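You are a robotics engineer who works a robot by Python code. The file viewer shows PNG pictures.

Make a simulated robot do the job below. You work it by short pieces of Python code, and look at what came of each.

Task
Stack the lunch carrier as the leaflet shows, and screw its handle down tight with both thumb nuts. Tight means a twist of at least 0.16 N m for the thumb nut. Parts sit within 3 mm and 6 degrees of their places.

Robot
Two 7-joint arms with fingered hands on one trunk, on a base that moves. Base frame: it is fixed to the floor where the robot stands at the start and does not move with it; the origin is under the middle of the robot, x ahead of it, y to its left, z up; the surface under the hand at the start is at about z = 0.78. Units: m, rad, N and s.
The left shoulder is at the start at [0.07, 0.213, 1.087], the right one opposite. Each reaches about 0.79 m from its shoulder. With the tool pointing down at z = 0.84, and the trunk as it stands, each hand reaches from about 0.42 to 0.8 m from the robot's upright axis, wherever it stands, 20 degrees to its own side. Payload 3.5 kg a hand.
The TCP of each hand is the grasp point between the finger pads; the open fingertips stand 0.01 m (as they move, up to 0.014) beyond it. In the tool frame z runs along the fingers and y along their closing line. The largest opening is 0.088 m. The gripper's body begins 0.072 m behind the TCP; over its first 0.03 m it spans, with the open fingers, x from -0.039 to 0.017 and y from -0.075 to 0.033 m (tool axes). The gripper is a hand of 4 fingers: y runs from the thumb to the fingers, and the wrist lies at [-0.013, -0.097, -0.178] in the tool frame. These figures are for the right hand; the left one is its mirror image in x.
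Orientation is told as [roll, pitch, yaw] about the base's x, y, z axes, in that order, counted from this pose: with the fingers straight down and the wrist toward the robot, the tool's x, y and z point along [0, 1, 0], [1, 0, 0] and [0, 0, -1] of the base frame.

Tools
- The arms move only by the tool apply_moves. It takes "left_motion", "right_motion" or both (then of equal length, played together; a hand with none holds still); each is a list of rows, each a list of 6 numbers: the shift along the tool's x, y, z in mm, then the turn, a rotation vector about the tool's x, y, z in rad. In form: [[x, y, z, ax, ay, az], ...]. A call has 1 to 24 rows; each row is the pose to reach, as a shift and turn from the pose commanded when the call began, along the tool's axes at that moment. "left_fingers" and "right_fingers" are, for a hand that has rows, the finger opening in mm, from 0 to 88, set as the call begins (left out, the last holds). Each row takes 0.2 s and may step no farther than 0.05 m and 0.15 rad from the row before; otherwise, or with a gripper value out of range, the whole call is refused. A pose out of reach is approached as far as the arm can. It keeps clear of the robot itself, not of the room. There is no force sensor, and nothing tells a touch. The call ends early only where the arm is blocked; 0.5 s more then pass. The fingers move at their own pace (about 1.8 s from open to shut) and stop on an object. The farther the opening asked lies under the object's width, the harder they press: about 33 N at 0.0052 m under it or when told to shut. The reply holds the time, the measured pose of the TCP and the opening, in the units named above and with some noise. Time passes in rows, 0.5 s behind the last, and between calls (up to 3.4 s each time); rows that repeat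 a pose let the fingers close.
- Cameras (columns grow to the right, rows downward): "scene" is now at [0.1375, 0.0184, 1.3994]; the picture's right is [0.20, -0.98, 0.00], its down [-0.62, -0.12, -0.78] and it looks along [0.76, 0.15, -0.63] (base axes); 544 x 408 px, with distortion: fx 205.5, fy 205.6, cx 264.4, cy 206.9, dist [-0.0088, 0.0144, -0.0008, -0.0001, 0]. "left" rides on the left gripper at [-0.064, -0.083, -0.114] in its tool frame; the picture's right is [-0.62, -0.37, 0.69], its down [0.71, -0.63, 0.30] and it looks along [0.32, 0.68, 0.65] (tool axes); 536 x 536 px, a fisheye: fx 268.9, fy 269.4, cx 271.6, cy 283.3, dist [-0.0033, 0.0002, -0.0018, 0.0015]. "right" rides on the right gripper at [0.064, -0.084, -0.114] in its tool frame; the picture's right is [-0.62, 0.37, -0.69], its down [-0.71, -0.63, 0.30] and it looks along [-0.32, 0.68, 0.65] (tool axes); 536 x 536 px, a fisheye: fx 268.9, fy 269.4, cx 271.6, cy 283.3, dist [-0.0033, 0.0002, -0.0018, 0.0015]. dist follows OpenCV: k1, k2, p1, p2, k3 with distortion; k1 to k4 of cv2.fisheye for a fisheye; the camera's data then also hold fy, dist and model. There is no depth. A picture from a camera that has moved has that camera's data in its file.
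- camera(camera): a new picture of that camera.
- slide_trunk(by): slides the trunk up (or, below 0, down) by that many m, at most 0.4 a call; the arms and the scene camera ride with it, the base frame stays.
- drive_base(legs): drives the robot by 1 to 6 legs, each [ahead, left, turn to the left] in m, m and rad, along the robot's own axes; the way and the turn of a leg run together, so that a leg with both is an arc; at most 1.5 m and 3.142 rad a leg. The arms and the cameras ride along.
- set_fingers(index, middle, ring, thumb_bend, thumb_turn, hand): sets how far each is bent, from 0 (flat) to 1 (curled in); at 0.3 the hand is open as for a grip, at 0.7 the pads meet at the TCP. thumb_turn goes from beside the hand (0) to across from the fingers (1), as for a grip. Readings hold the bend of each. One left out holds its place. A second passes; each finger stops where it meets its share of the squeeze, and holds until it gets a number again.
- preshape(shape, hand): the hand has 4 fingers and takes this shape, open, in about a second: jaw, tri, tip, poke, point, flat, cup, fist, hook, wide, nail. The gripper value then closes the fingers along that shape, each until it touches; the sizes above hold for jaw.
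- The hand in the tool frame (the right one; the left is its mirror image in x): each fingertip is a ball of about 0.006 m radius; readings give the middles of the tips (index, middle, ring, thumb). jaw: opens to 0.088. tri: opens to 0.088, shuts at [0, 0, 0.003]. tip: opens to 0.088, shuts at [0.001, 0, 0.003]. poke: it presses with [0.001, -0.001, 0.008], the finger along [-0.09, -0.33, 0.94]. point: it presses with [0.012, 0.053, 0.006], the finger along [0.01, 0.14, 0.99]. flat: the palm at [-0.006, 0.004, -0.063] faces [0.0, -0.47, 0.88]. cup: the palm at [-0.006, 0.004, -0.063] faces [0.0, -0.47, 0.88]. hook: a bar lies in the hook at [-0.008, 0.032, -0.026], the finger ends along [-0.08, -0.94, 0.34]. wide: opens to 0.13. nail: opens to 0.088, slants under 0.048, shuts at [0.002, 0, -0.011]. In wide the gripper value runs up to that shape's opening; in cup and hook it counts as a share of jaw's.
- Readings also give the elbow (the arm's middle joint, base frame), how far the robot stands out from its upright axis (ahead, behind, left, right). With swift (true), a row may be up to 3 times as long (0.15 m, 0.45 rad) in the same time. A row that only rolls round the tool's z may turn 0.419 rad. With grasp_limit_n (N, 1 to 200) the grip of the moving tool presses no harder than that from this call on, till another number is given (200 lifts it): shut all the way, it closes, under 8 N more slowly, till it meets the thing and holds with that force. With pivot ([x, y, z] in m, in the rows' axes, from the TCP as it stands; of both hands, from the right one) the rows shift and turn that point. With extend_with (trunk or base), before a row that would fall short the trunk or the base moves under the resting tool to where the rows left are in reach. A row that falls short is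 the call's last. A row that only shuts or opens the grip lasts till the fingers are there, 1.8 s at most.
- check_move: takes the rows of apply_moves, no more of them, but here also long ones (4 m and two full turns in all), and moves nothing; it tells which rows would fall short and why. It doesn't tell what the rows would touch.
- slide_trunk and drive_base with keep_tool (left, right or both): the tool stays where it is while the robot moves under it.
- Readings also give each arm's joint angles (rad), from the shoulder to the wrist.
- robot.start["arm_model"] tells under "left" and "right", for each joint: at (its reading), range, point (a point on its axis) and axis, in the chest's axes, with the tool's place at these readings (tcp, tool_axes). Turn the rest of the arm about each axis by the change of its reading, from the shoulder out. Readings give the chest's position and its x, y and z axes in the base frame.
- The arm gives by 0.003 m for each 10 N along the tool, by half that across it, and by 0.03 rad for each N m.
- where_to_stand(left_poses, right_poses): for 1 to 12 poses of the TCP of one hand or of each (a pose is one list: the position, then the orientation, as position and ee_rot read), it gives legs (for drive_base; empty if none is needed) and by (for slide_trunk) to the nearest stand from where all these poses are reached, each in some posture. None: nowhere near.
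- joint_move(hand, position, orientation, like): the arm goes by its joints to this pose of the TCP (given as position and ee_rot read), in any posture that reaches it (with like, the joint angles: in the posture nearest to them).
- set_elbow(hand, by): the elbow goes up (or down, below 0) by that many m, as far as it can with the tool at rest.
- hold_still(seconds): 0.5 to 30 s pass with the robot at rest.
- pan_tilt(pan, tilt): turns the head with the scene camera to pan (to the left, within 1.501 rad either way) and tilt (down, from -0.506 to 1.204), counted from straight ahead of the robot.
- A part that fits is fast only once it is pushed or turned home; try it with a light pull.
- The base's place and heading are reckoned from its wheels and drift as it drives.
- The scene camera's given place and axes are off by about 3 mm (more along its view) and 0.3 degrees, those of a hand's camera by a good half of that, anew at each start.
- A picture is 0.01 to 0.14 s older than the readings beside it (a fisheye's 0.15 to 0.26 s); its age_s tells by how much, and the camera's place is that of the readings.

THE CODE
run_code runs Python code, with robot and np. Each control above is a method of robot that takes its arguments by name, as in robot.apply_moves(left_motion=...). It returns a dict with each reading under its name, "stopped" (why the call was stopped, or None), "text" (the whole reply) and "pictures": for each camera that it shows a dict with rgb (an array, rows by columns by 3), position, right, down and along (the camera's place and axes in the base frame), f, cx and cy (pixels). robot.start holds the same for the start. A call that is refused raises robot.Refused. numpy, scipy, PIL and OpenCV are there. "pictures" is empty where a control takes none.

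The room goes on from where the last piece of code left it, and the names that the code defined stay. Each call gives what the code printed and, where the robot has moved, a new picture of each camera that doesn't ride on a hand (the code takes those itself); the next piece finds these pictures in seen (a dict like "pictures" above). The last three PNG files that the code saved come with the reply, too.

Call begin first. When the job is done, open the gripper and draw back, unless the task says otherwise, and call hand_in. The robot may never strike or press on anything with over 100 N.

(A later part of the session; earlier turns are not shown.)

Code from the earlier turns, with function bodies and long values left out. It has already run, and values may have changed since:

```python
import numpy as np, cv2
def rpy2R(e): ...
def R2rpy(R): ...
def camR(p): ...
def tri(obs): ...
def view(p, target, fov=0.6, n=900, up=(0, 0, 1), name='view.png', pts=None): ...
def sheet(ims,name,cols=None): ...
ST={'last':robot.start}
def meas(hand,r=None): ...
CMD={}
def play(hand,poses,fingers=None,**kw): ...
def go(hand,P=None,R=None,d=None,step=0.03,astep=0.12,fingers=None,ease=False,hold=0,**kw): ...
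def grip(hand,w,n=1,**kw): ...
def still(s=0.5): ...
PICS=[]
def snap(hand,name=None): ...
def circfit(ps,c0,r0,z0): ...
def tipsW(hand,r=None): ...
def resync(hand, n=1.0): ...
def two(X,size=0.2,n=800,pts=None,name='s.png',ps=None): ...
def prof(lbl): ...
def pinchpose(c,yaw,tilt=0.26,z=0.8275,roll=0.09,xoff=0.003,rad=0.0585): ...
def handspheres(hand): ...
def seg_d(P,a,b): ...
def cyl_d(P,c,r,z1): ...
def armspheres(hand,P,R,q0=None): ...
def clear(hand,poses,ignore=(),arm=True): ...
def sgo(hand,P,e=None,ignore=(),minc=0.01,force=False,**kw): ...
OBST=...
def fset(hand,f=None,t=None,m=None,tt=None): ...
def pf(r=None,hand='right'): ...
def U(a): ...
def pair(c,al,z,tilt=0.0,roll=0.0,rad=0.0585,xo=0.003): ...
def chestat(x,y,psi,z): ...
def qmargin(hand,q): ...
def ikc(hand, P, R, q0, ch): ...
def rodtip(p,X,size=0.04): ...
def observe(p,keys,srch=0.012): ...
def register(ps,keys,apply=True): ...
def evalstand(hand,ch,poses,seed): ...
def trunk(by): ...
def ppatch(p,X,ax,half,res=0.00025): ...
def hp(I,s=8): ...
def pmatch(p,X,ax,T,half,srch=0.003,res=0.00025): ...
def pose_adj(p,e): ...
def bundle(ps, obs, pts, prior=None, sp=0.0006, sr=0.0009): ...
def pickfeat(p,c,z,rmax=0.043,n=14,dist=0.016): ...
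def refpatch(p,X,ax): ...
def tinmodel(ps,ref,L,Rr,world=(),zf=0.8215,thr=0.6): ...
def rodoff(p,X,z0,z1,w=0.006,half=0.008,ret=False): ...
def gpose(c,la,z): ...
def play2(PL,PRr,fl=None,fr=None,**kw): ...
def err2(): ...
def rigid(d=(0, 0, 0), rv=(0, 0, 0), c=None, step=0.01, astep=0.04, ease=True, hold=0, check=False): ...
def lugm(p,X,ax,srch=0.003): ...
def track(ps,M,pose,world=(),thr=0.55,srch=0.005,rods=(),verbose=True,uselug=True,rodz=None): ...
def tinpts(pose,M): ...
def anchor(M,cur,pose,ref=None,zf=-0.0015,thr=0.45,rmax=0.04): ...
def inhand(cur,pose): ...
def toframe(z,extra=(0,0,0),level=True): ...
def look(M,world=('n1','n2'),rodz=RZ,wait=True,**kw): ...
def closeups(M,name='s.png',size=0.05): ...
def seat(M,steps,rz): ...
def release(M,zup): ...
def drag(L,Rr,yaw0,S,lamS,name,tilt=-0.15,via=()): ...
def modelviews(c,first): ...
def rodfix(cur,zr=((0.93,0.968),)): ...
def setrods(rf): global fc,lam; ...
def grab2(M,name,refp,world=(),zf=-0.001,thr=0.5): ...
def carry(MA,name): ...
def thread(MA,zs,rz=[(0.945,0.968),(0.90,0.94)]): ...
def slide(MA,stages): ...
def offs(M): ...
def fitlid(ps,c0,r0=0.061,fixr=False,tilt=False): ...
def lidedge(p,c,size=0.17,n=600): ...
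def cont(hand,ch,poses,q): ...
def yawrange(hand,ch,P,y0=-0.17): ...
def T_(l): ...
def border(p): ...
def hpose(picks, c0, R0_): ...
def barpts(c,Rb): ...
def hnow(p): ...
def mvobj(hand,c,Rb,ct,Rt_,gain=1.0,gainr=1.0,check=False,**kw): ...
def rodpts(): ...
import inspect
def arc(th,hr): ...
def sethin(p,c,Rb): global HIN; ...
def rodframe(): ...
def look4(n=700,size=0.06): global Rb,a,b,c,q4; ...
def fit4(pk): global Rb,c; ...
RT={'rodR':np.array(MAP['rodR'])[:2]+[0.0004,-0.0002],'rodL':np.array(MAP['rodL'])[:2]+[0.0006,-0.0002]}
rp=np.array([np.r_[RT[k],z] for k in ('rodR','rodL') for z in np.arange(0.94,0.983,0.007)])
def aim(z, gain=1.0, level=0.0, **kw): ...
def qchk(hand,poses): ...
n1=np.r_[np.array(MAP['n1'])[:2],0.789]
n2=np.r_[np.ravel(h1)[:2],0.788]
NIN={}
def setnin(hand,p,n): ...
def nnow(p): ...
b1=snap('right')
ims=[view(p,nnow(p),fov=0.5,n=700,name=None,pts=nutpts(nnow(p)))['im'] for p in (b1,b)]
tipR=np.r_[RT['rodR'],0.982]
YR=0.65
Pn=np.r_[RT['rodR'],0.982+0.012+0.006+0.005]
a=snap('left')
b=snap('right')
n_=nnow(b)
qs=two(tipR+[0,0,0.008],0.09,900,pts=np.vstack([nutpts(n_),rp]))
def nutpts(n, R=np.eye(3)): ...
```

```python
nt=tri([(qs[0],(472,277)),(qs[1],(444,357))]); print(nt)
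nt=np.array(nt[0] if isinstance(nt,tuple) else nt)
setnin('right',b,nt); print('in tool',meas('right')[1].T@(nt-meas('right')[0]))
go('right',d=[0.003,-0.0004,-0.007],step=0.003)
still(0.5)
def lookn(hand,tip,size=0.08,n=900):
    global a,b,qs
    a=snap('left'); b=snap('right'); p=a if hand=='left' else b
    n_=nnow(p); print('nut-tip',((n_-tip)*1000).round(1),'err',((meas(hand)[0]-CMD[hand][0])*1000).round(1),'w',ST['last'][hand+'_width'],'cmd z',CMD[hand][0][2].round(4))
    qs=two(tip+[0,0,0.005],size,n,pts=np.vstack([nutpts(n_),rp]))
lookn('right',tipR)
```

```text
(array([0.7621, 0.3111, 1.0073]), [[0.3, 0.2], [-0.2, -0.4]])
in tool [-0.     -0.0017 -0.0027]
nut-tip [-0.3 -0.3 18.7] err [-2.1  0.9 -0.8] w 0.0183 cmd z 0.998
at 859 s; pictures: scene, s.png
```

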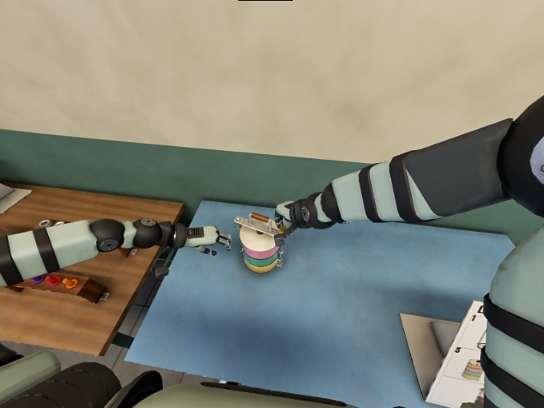

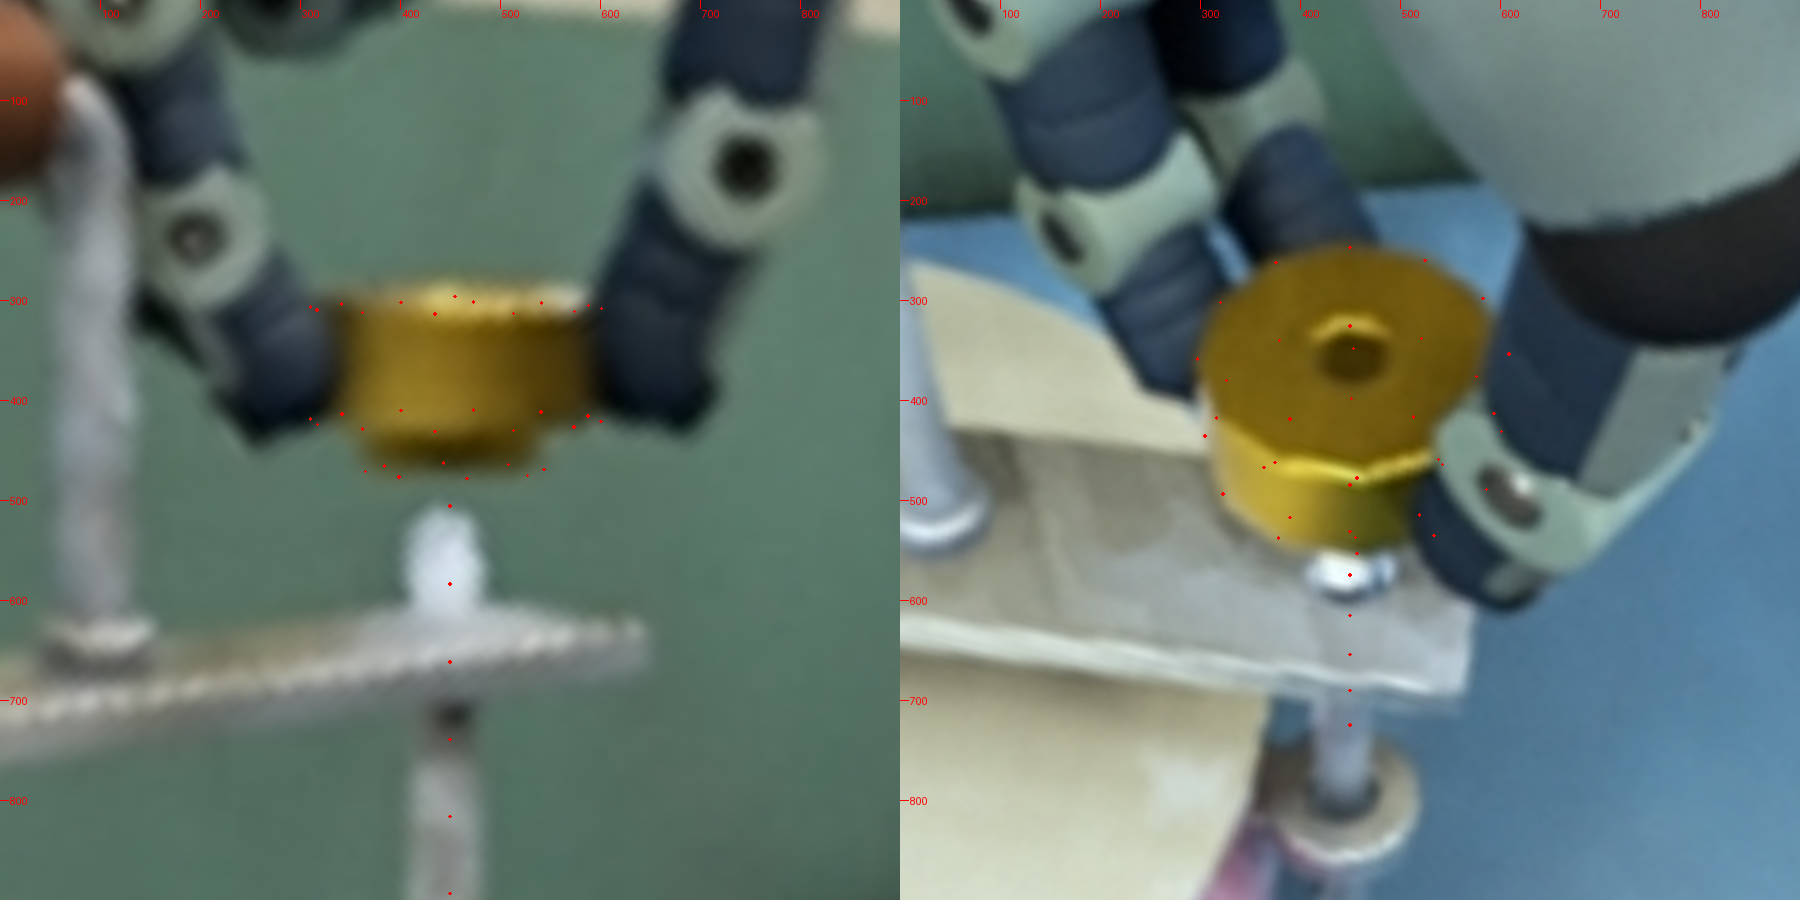

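```python
OFF={'right':np.array([0,-0.0017,0.0])}
def pose_at(hand,axis_xy,z,yaw,corr=(0,0)):
    R=rpy2R((0,0,yaw)); P=np.r_[np.array(axis_xy)+corr,z]-R@OFF[hand]; return P,R
AX={'right':RT['rodR']+[-0.0003,0.0004]}
ys=np.linspace(0.6,-0.75,5)
go('right',*pose_at('right',AX['right'],1.002,0.6))
log=[]
for cyc in range(2):
    for y_ in list(ys[1:])+[0.6]:
        go('right',*pose_at('right',AX['right'],1.002,y_),astep=0.14)
        b=snap('right'); n_=nnow(b); e=(n_-np.r_[AX['right'],1.0047])*1000
        print(cyc,round(y_,2),e.round(1),((meas('right')[0]-CMD['right'][0])*1000).round(1),R2rpy(meas('right')[1]).round(3),np.round(ST['last']['right_joint angles'],2),ST['last']['chest position'][2])
```

```text
0 0.26 [-1.2 -0.2 -0.5] [0.9 1.6 0. ] [-0.003  0.     0.262] [ 2.63 -0.17  0.63  2.07  0.43  0.06  0.33] 1.1725
0 -0.08 [ 0.6  1.6 -0.6] [-0.2  0.8 -0.4] [-0.002  0.004 -0.076] [ 2.56 -0.21  0.78  1.98  0.76 -0.08  0.64] 1.1721
0 -0.41 [-0.4  0.8 -1.1] [-0.8  2.  -1.1] [-0.005  0.002 -0.411] [ 2.45 -0.27  0.88  1.83  1.05 -0.25  0.86] 1.1719
0 -0.75 [-1.5 -1.6 -0. ] [-1.6 -1.2 -0.6] [-0.001 -0.    -0.753] [ 2.28 -0.3   1.    1.6   1.4  -0.36  0.96] 1.1719
0 0.6 [-0.5 -0.5  1. ] [-0.4  0.9  0. ] [0.    0.    0.603] [ 2.37  0.22  0.87  2.07  0.62  0.15 -0.26] 1.1731
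1 0.26 [ 0.7  0.3 -0. ] [ 0.3  1.1 -0.4] [-0.     0.001  0.261] [2.4  0.06 0.91 2.05 0.83 0.13 0.19] 1.1714
1 -0.08 [-1.1 -0.8  0.8] [ 0.2 -1.1  0.6] [-0.002 -0.003 -0.072] [ 2.4  -0.08  0.96  1.97  1.04  0.01  0.56] 1.1711
1 -0.41 [-2.5 -1.1  0.4] [-0.4  0.1  0.7] [-0.003  0.001 -0.411] [ 2.37 -0.2   0.97  1.82  1.19 -0.19  0.81] 1.171
1 -0.75 [-1.5 -1.7  1.1] [-0.6  0.4  0.3] [-0.004 -0.001 -0.751] [ 2.29 -0.3   1.    1.6   1.4  -0.36  0.95] 1.1718
1 0.6 [-0.8  0.8  0.4] [-1.   0.4  0.9] [0.001 0.001 0.603] [ 2.38  0.22  0.87  2.07  0.62  0.15 -0.26] 1.1705
at 873 s; pictures: scene
```

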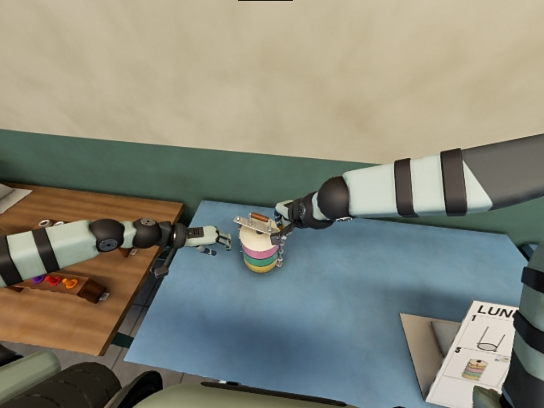

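```python
go('right',*pose_at('right',AX['right'],0.9968,0.6,(0.0005,-0.0005)),step=0.003)
still(0.5)
lookn('right',tipR,0.06)
```

```text
nut-tip [ 0.   0.2 17.8] err [-1.2  0.2 -0.2] w 0.0186 cmd z 0.9968
at 875 s; pictures: scene, s.png
```

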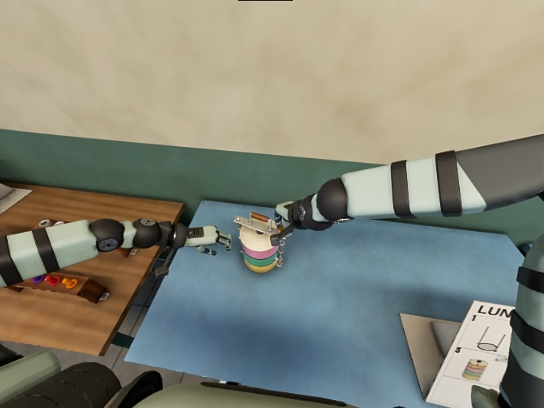

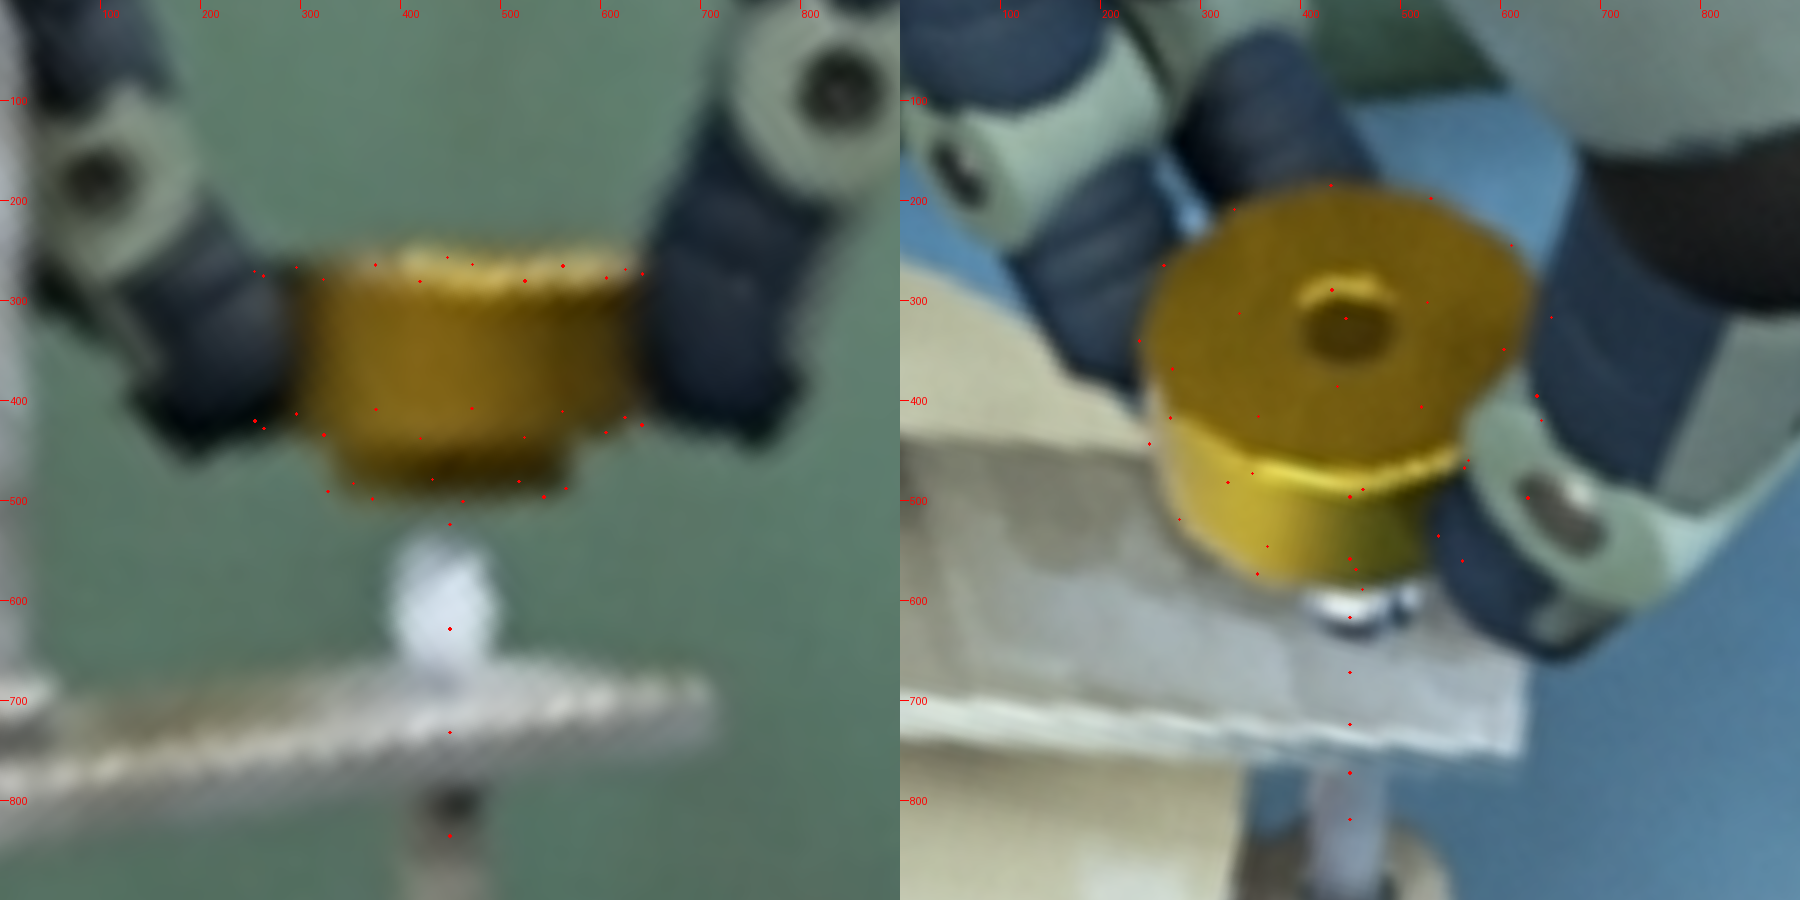

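```python
def nutz(p,tip,n=400,size=0.05):
    X=tip+[0,0,0.003]
    q=view(p,X,fov=2*np.arctan(size/2/np.linalg.norm(X-p['position'])),n=n,name=None)
    A=np.array(q['im']).astype(float)
    yel=(A[...,0]-A[...,2])/(A.sum(2)+30)
    s=size/n*1000; w=int(3/s)
    prof=yel[:,n//2-w:n//2+w].mean(1); prof[:20]=0
    pk=np.percentile(prof,85); i0=int(np.argmax(np.convolve(prof,np.ones(40)/40,'same')))
    def edge(sg):
        i=i0
        while 0<i<n-1 and prof[i]>0.45*pk: i+=sg
        return i
    t,b_=edge(-1),edge(1)
    row=yel[b_-int(3/s):b_-int(1.2/s)].mean(0); m=np.where(row>0.45*pk)[0]; m=m[abs(m-n//2)<11/s]
    return round(3+(n/2-t)*s,2),round(3+(n/2-b_)*s,2),round(((m.min()+m.max())/2-n/2)*s,2) if len(m) else None,q
print(nutz(a,tipR)[:3])
for dz in (0.003,0.0015,0.0015):
    go('right',d=[0.00015,0,-dz],step=0.0015)
    a=snap('left'); print(CMD['right'][0][2].round(4),nutz(a,tipR)[:3],((meas('right')[0]-CMD['right'][0])*1000).round(1))
lookn('right',tipR,0.06)
```

```text
(17.38, 2.25, np.float64(-0.06))
0.9938 (15.38, 0.0, np.float64(-0.25)) [-0.6  0.3 -0.2]
0.9923 (12.38, -3.12, np.float64(0.19)) [ 1.   0.3 -1.2]
0.9908 (11.38, -4.0, np.float64(-0.06)) [-0.5  0.3 -0.7]
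nut-tip [-0.7  0.7  9.7] err [-0.5  0.3 -0.7] w 0.0186 cmd z 0.9908
at 877 s; pictures: scene, s.png
```

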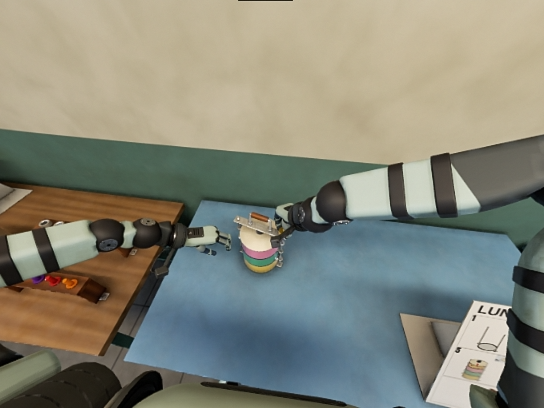

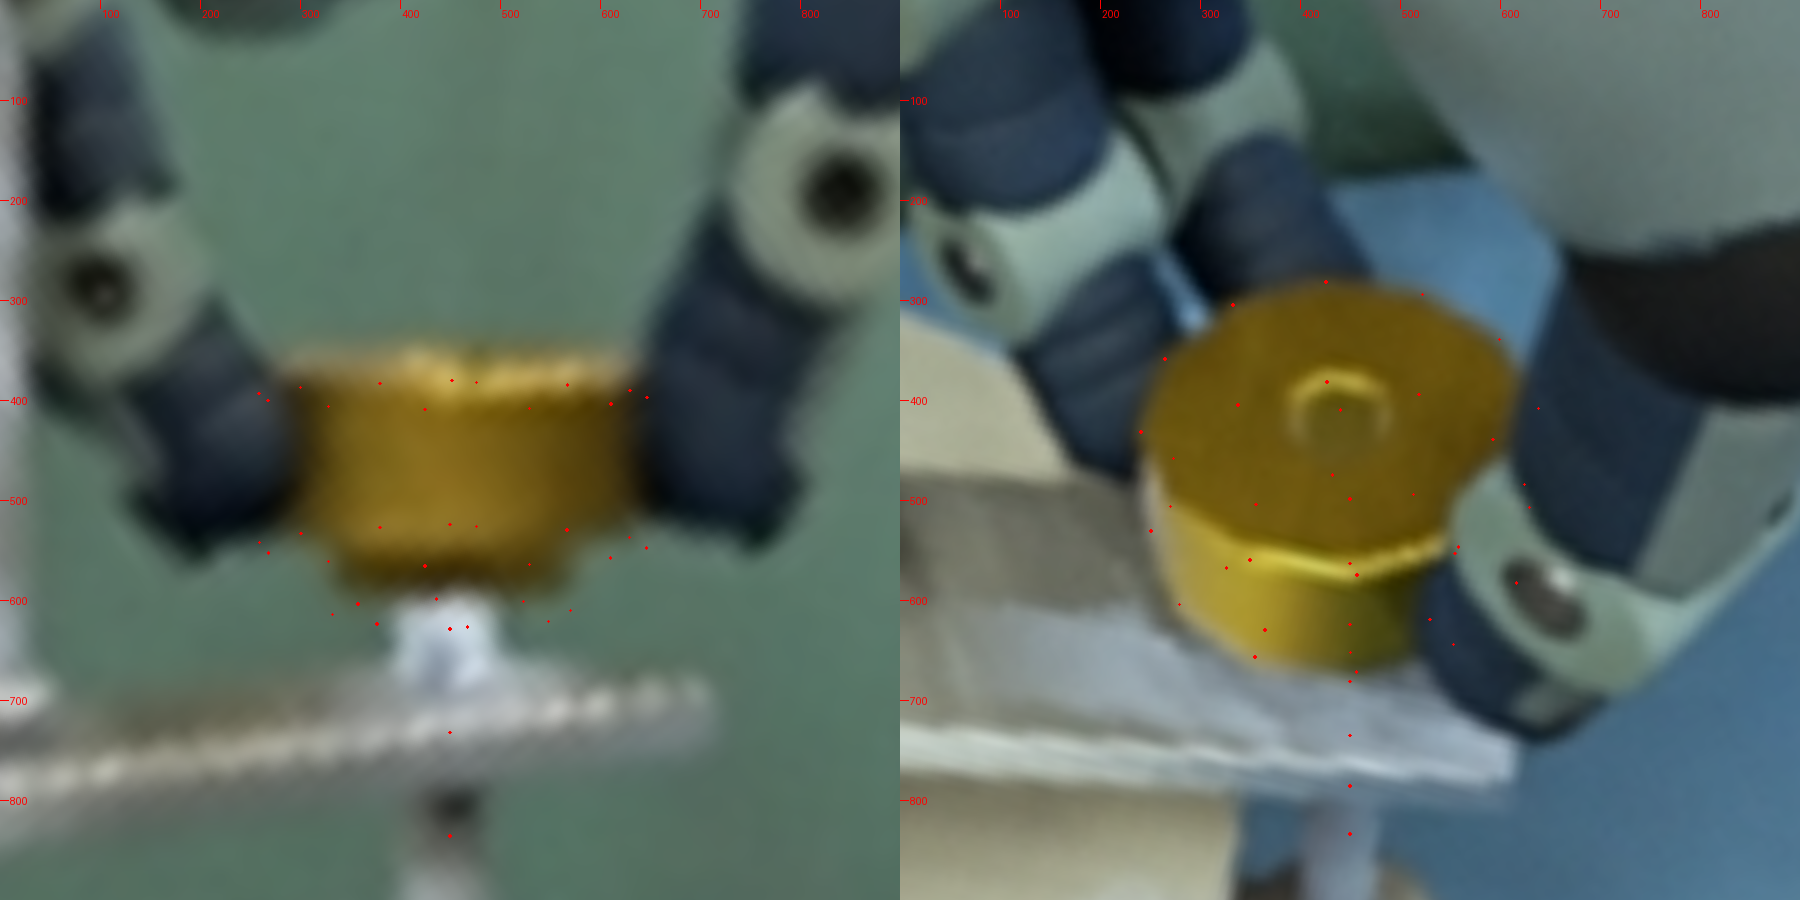

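```python
prev=-4.0
for i in range(3):
    go('right',d=[0,0,-0.001],step=0.0015)
    a=snap('left'); z_=nutz(a,tipR)[:3]; print(CMD['right'][0][2].round(4),z_,((meas('right')[0]-CMD['right'][0])*1000).round(1))
    if i>0 and z_[1]>prev-0.2: break
    prev=z_[1]
lookn('right',tipR,0.06)
```

```text
0.9898 (10.12, -5.38, np.float64(-0.31)) [-0.7  0.6 -1. ]
0.9888 (9.38, -5.88, np.float64(-0.38)) [-0.7  0.6  0.1]
0.9878 (9.38, -5.75, np.float64(-0.19)) [-0.7  0.6  0.8]
nut-tip [0.8 0.6 8.8] err [-0.7  0.6  0.8] w 0.0186 cmd z 0.9878
at 878 s; pictures: scene, s.png
```

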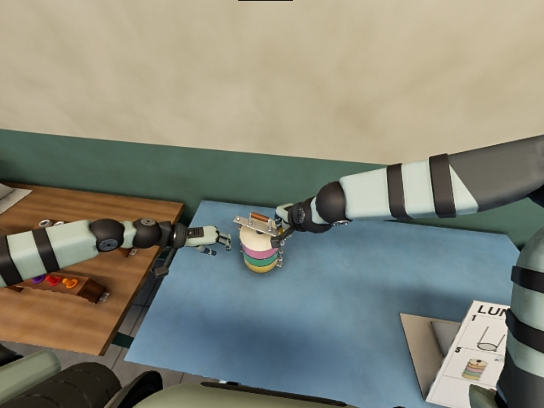

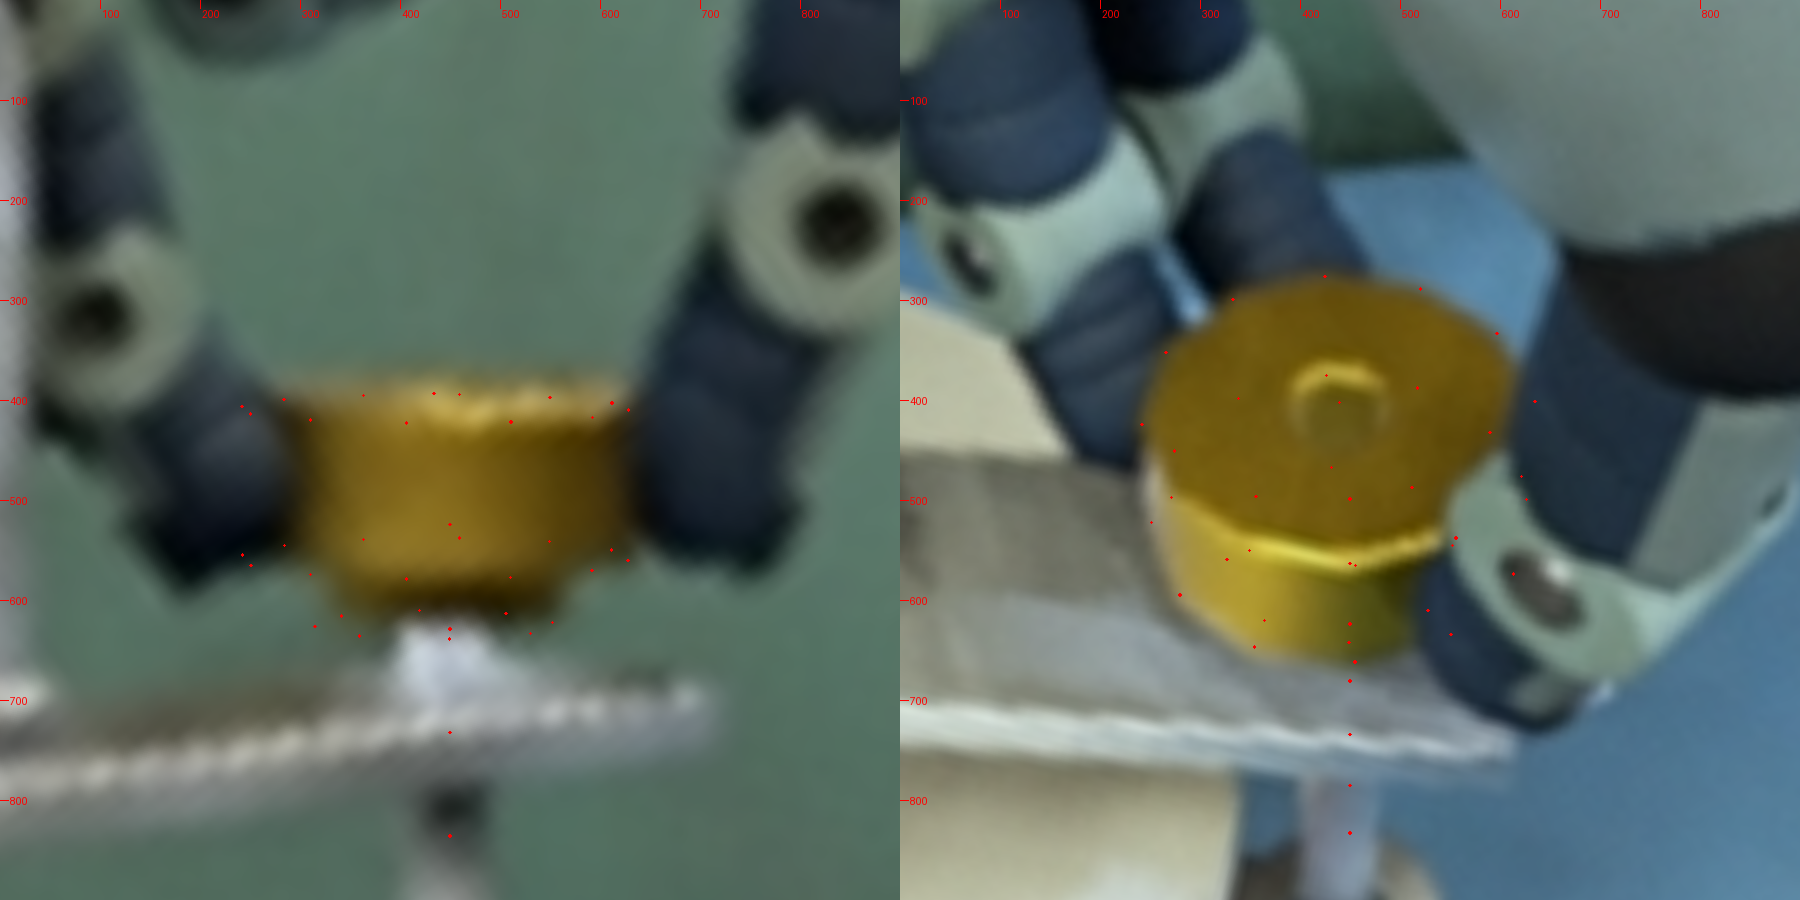

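```python
ZC={'right':0.9878}
AX['right']=RT['rodR']+[0.0003,0.0002]
def turn(hand,y0,y1,z0,z1=None,dy=0.14,**kw):
    z1=z0 if z1 is None else z1
    n=int(np.ceil(abs(y1-y0)/dy)); poses=[pose_at(hand,AX[hand],z0+(z1-z0)*t,y0+(y1-y0)*t) for t in np.linspace(0,1,n+1)[1:]]
    return play(hand,poses,**kw)
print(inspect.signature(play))
turn('right',0.6,-0.8,0.9878,0.9876)
a=snap('left'); b=snap('right'); z_=nutz(a,tipR); print(z_[:3],((meas('right')[0]-CMD['right'][0])*1000).round(1),ST['last']['right_width'])
qs=two(tipR+[0,0,0.005],0.07,700,name=None); ims=[q['im'] for q in qs]
grip('right',26,2)
print(ST['last']['right_width'])
a=snap('left'); print(nutz(a,tipR)[:3])
turn('right',-0.8,0.55,0.9885)
a=snap('left'); b=snap('right'); z_=nutz(a,tipR); print(z_[:3],((meas('right')[0]-CMD['right'][0])*1000).round(1),ST['last']['right_width'])
qs=two(tipR+[0,0,0.005],0.07,700,name=None); ims+=[q['im'] for q in qs]
sheet(ims,'s.png',2)
```

```text
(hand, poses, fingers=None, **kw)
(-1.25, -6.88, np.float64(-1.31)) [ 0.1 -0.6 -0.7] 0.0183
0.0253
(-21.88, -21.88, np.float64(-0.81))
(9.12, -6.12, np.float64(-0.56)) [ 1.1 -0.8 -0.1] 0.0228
at 885 s; pictures: scene, s.png
```

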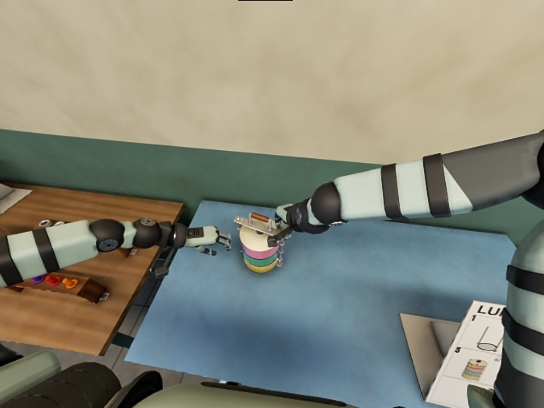

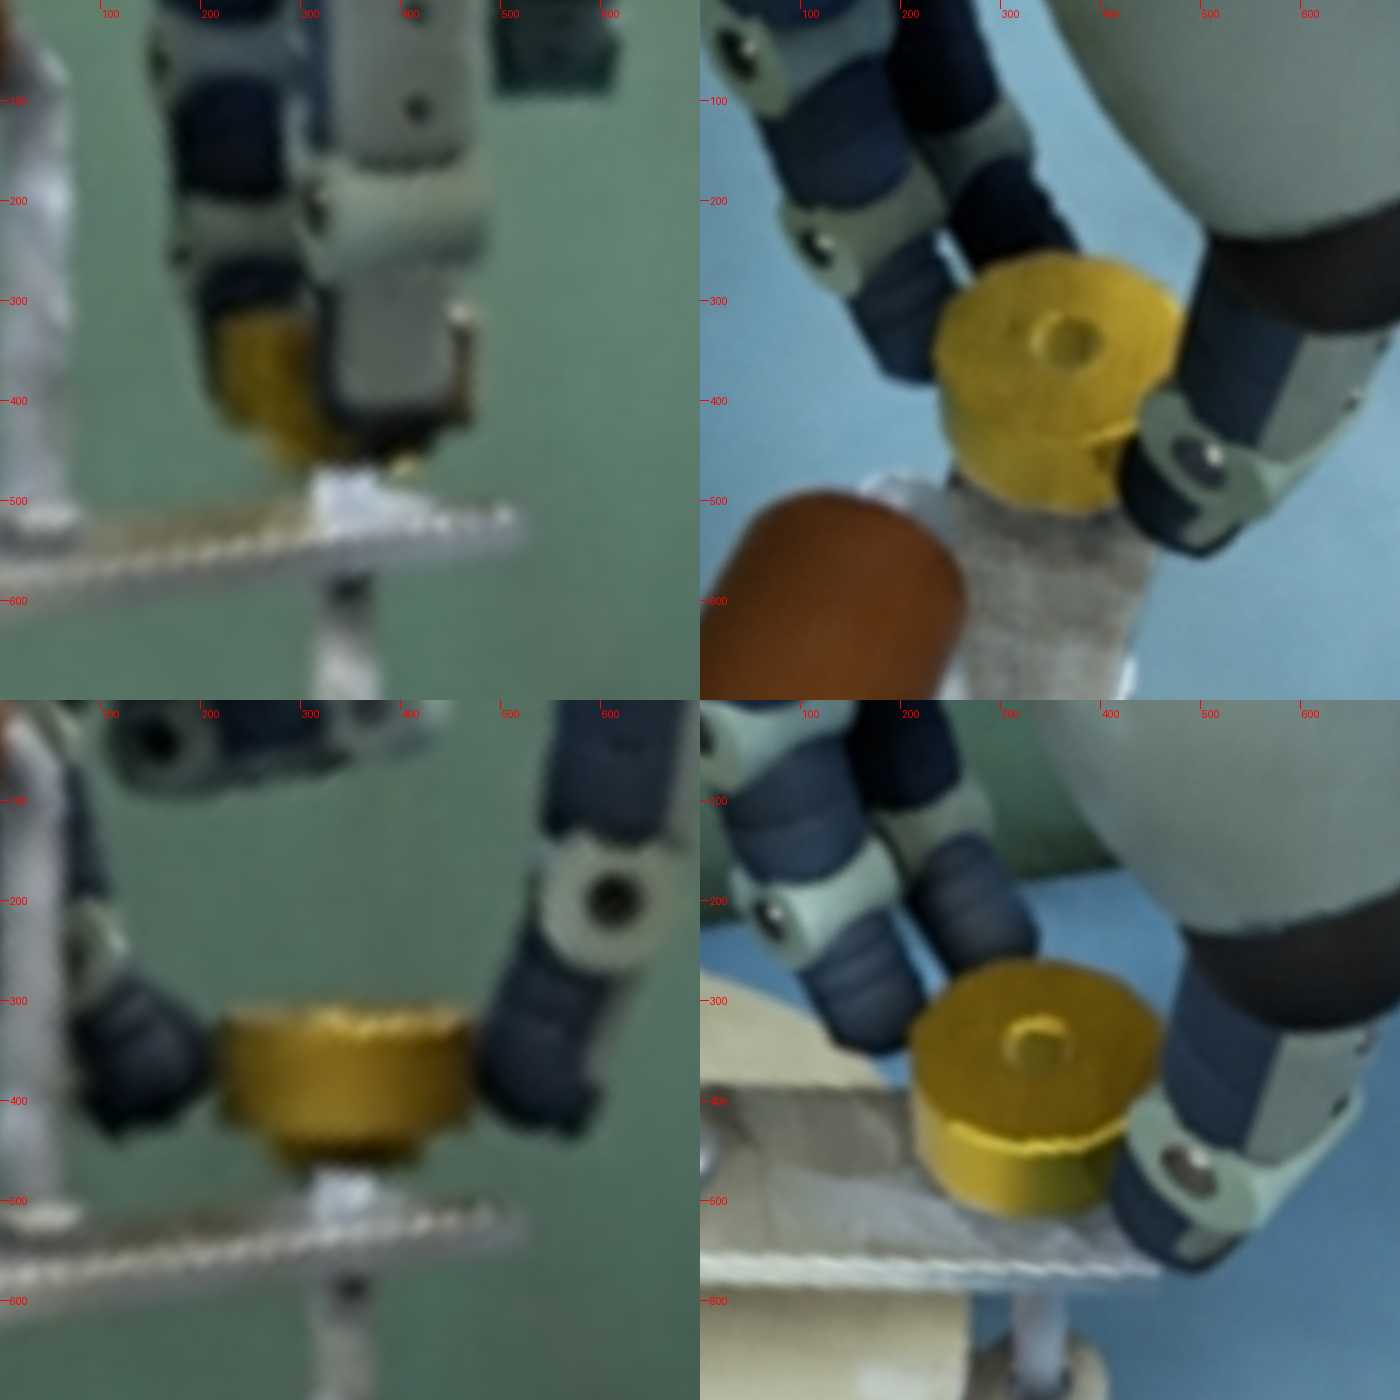

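```python
OTHER={'left':'right','right':'left'}
TIP={'right':tipR,'left':np.r_[RT['rodL'],0.982]}
YAW={'right':(0.55,-0.8)}
HZ={'right':[]}
def stroke(hand,F=8,push=0.0006,wopen=29,yr=None,look=True,dy=0.14):
    y0,y1=yr or YAW[hand]; z=ZC[hand]
    OFF[hand]=np.array([0,-0.0015,0])
    go(hand,*pose_at(hand,AX[hand],z,y0))
    grip(hand,0,3,grasp_limit_n=F); w0=ST['last'][hand+'_width']
    r=turn(hand,y0,y1,z,z-push,dy=dy)
    e=(meas(hand)[0]-CMD[hand][0])*1000; w1=ST['last'][hand+'_width']; ye=R2rpy(meas(hand)[1])[2]-y1
    st=ST['last']['stopped']
    grip(hand,wopen,2)
    OFF[hand]=np.array([0,-0.0003,0])
    turn(hand,y1,YAW[hand][0],z)
    p=snap(OTHER[hand]); z_=nutz(p,TIP[hand]); HZ[hand].append(z_[:3])
    print('t',round(ST['last']['time']),'w',w0,w1,ST['last'][hand+'_width'],'err',e.round(1),'yaw err',round(ye,3),'nut',z_[:3],st)
    return z_
ZC['right']=0.9880
for i in range(4):
    z_=stroke('right'); ZC['right']-=0.0002
a=PICS[-1]; b=snap('right')
qs=two(tipR+[0,0,0.005],0.08,800)
```

```text
t 893 w 0.0194 0.018 0.0297 err [-1.5  0.3  1.2] yaw err -0.002 nut (8.88, -6.25, np.float64(-0.31)) None
t 902 w 0.0197 0.0194 0.0285 err [-1.7  0.2  0. ] yaw err -0.0 nut (8.88, -6.62, np.float64(-0.56)) None
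t 911 w 0.0188 0.0177 0.027 err [-0.2  0.4  0. ] yaw err -0.006 nut (8.62, -6.75, np.float64(-0.94)) None
t 919 w 0.0173 0.0176 0.0287 err [1.3 1.5 0. ] yaw err -0.004 nut (8.38, -6.62, np.float64(-0.75)) None
at 919 s; pictures: scene, s.png
```

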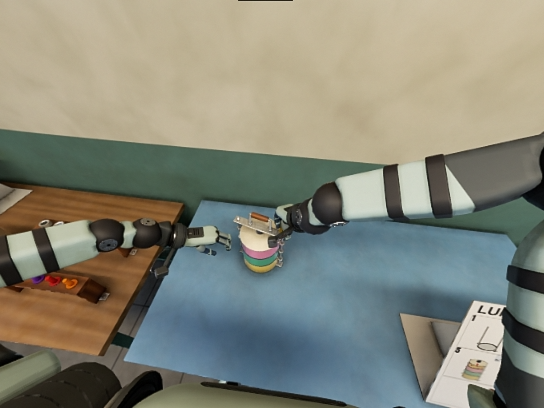

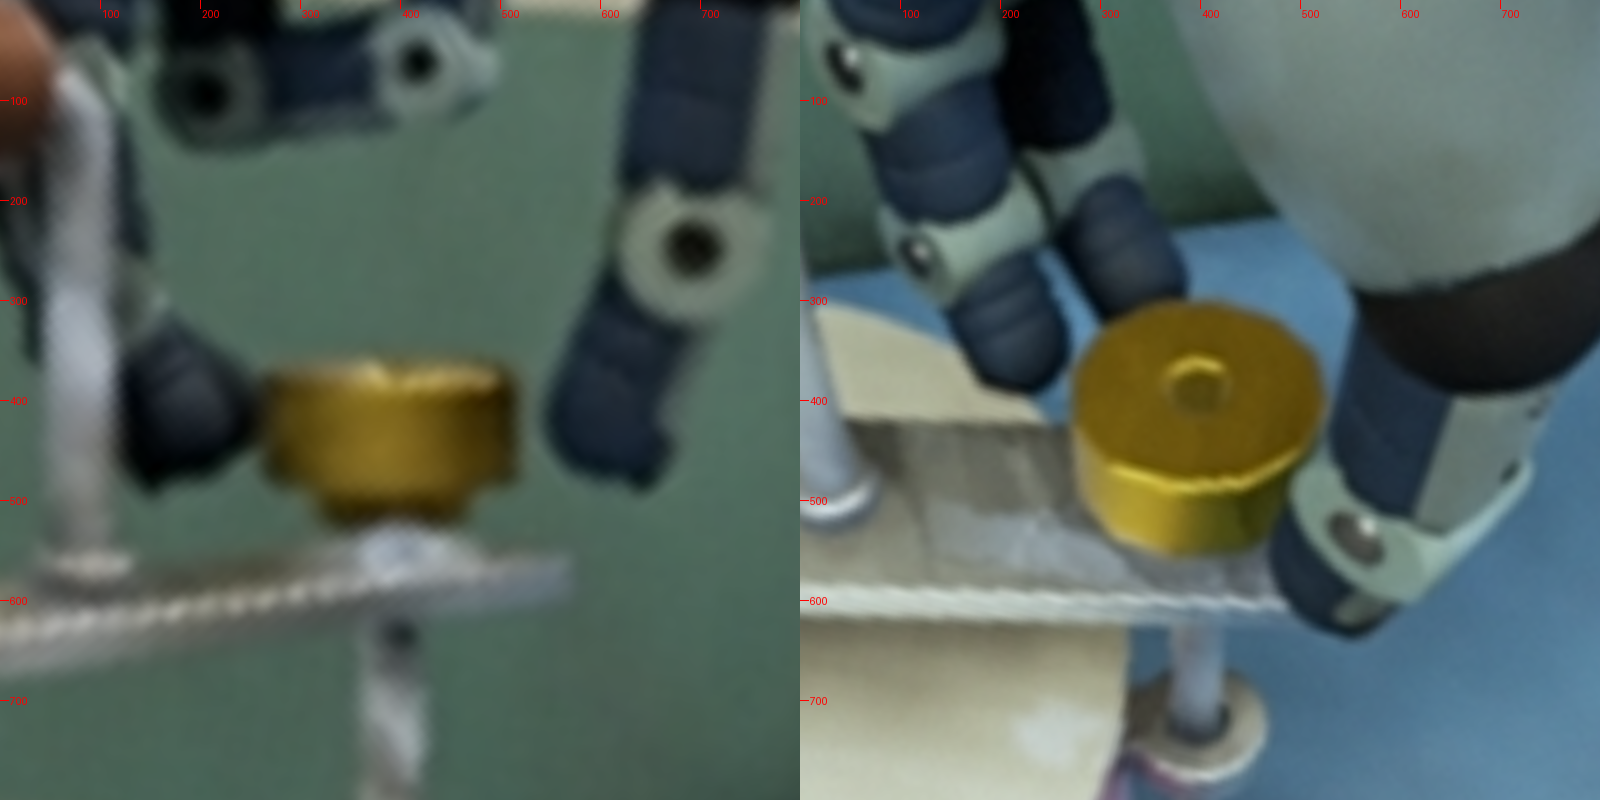

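```python
for i in range(12):
    z_=stroke('right',dy=0.2); ZC['right']-=0.00021
    if ST['last']['stopped'] or z_[2] is None or abs(z_[2])>2.5: print('halt'); break
a=PICS[-1]; b=snap('right')
qs=two(tipR+[0,0,0.005],0.08,800,pts=rp)
```

```text
t 928 w 0.0189 0.0189 0.0285 err [-0.7  1.5 -0.9] yaw err -0.008 nut (7.88, -7.62, np.float64(-1.31)) None
t 936 w 0.0179 0.0187 0.0294 err [-0.9  0.1 -0.4] yaw err -0.005 nut (7.75, -7.5, np.float64(-1.25)) None
t 944 w 0.0186 0.0183 0.0285 err [-0.5 -0.9  0.5] yaw err -0.003 nut (7.38, -7.88, np.float64(-1.12)) None
t 952 w 0.0178 0.0178 0.0276 err [ 0.8 -0.   0.5] yaw err -0.004 nut (6.75, -8.0, np.float64(-1.31)) None
t 960 w 0.0177 0.019 0.0271 err [ 0.2 -0.3 -1.9] yaw err 0.002 nut (6.0, -7.88, np.float64(0.69)) None
t 969 w 0.0191 0.0173 0.0263 err [-1.1 -1.6  1. ] yaw err 0.001 nut (7.12, -8.0, np.float64(0.62)) None
t 978 w 0.0189 0.0164 0.027 err [-0.4 -0.4  0.1] yaw err -0.001 nut (7.0, -8.25, np.float64(0.38)) None
t 986 w 0.0169 0.0176 0.028 err [-0.  -1.1  0.3] yaw err -0.005 nut (6.5, -8.5, np.float64(0.31)) None
t 994 w 0.0182 0.0181 0.0301 err [ 1.8 -0.8  0.3] yaw err -0.003 nut (6.5, -8.88, np.float64(0.31)) None
t 1003 w 0.0201 0.0194 0.029 err [-0.7  0.7 -1.6] yaw err 0.003 nut (6.0, -9.0, np.float64(0.0)) None
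t 1011 w 0.0173 0.0173 0.0299 err [-0.7 -1.8 -0.8] yaw err -0.004 nut (6.25, -9.38, np.float64(0.25)) None
t 1019 w 0.0187 0.0182 0.0282 err [ 0.3 -0.7  0.6] yaw err -0.001 nut (5.0, -9.75, np.float64(0.12)) None
at 1019 s; pictures: scene, s.png
```

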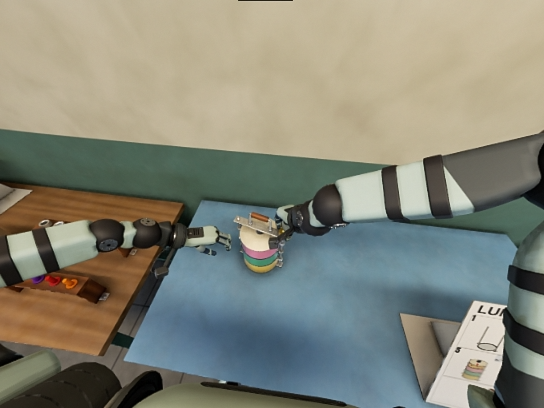

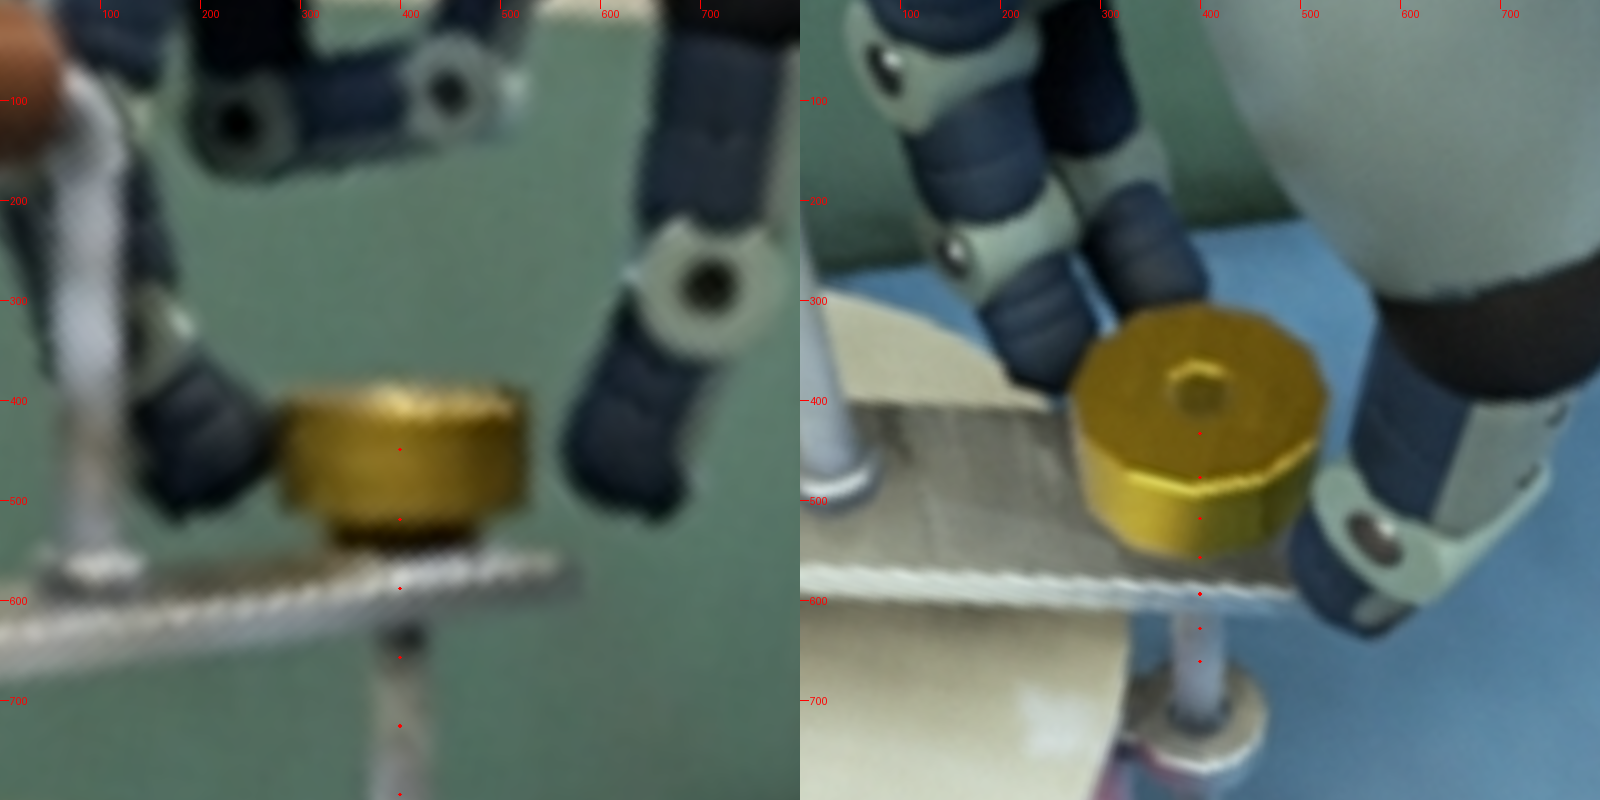

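```python
go('right',*pose_at('right',AX['right'],ZC['right'],0.3),astep=0.14)
go('right',d=[0,0,0.03],step=0.012)
OBST['nutR']=('seg',np.r_[RT['rodR'],0.975],np.r_[RT['rodR'],0.976],0.013)
sgo('right',np.array([0.80,0.26,1.03]),(0,0,0.6),ignore=('nutR',))
for y_ in (0.9,0.7,0.5,0.3,0.1,-0.1,-0.3,-0.5):
    pz=(np.r_[RT['rodL'],0.988],rpy2R((0,0,y_)))
    print('R at L',y_,clear('right',[pz],ignore=('rodL','bar')),qchk('right',[(np.array([0.80,0.3,1.07]),rpy2R((0,0,0.6))),(pz[0]+[0,0,0.08],rpy2R((0,0,0.5))),pz]))
for y_ in (0.6,0.9,1.2,1.4):
    pz=(np.r_[n1[:2],0.7935],rpy2R((0,0,y_)))
    print('R at n1',y_,clear('right',[pz],ignore=('table',)),qchk('right',[(pz[0]+[0,0,0.2],pz[1]),pz]))
for y_ in (0,-0.5,-1.0,-1.4,-1.8):
    pz=(np.r_[n1[:2],0.7935],rpy2R((0,0,y_)))
    print('L at n1',y_,clear('left',[pz],ignore=('table',)))
```

```text
R at L 0.9 {'handle': 0.0, 'postL': 0.005, 'stack': 0.026, 'knob': 0.037} True
R at L 0.7 {'handle': 0.005, 'postL': 0.009, 'stack': 0.026, 'knob': 0.039} True
R at L 0.5 {'handle': 0.009, 'postL': 0.014, 'stack': 0.026, 'other': 0.042} True
R at L 0.3 {'handle': 0.009, 'postL': 0.013, 'stack': 0.026, 'other': 0.039} True
R at L 0.1 {'handle': 0.008, 'postL': 0.013, 'stack': 0.026, 'other': 0.037} True
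R at L -0.1 {'handle': 0.007, 'postL': 0.011, 'stack': 0.026, 'other': 0.034} False
R at L -0.3 {'handle': 0.005, 'postL': 0.01, 'stack': 0.026, 'other': 0.035} False
R at L -0.5 {'handle': 0.002, 'postL': 0.006, 'stack': 0.026, 'other': 0.035} False
R at n1 0.6 {'stack': -0.034, 'knob': 0.016, 'rodR': 0.021, 'bar': 0.024} True
R at n1 0.9 {'stack': -0.002, 'rodR': 0.018, 'bar': 0.03, 'nutR': 0.037} True
R at n1 1.2 {'stack': 0.032, 'rodR': 0.043, 'bar': 0.049, 'nutR': 0.054} True
R at n1 1.4 {'stack': 0.055, 'rodR': 0.065, 'bar': 0.067, 'wall': 0.071} True
L at n1 0 {'stack': -0.029, 'handle': -0.028, 'postR': -0.019, 'bar': -0.011}
L at n1 -0.5 {'handle': -0.033, 'stack': -0.029, 'postL': -0.029, 'bar': -0.007}
L at n1 -1.0 {'stack': -0.05, 'handle': -0.016, 'postL': -0.011, 'knob': 0.0}
L at n1 -1.4 {'handle': -0.025, 'postL': -0.02, 'stack': -0.019, 'rodL': -0.013}
L at n1 -1.8 {'handle': -0.027, 'postL': -0.022, 'rodL': -0.005, 'bar': -0.001}
at 1022 s; pictures: scene
```

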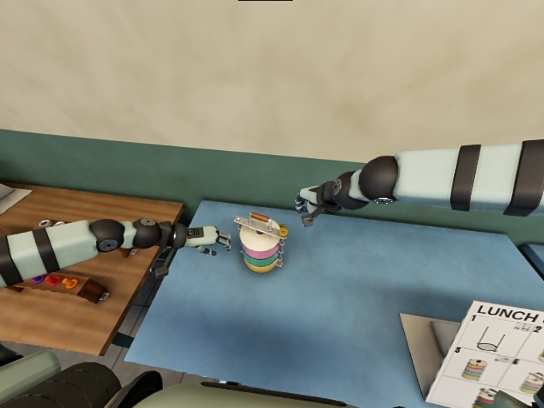

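```python
tipL=TIP['left']
sgo('left',np.array([0.72,0.57,0.94]),(0,-0.3,-1.1),minc=0.02)
sgo('left',np.array([0.81,0.555,0.925]),(0,-0.3,-1.45),minc=0.02)
a=snap('left'); print(a['position'])
sgo('right',np.r_[n1[:2],0.97]+[0,-0.03,0],(0,0,1.25),minc=0.015)
grip('right',38,2,grasp_limit_n=8)
sgo('right',np.r_[n1[:2],0.832],(0,0,1.25),minc=0.015,ease=True)
still(0.5)
b=snap('right')
n1t=np.r_[n1[:2],0.7975]
q1=view(b,n1t,fov=0.4,n=800,name=None,pts=nutpts(n1t)); q2=view(a,tipL,fov=0.6,n=800,name=None,pts=rp)
sheet([q1['im'],q2['im']],'s.png',2)
```

```text
[0.7311 0.662  1.0057]
at 1033 s; pictures: scene, s.png
```

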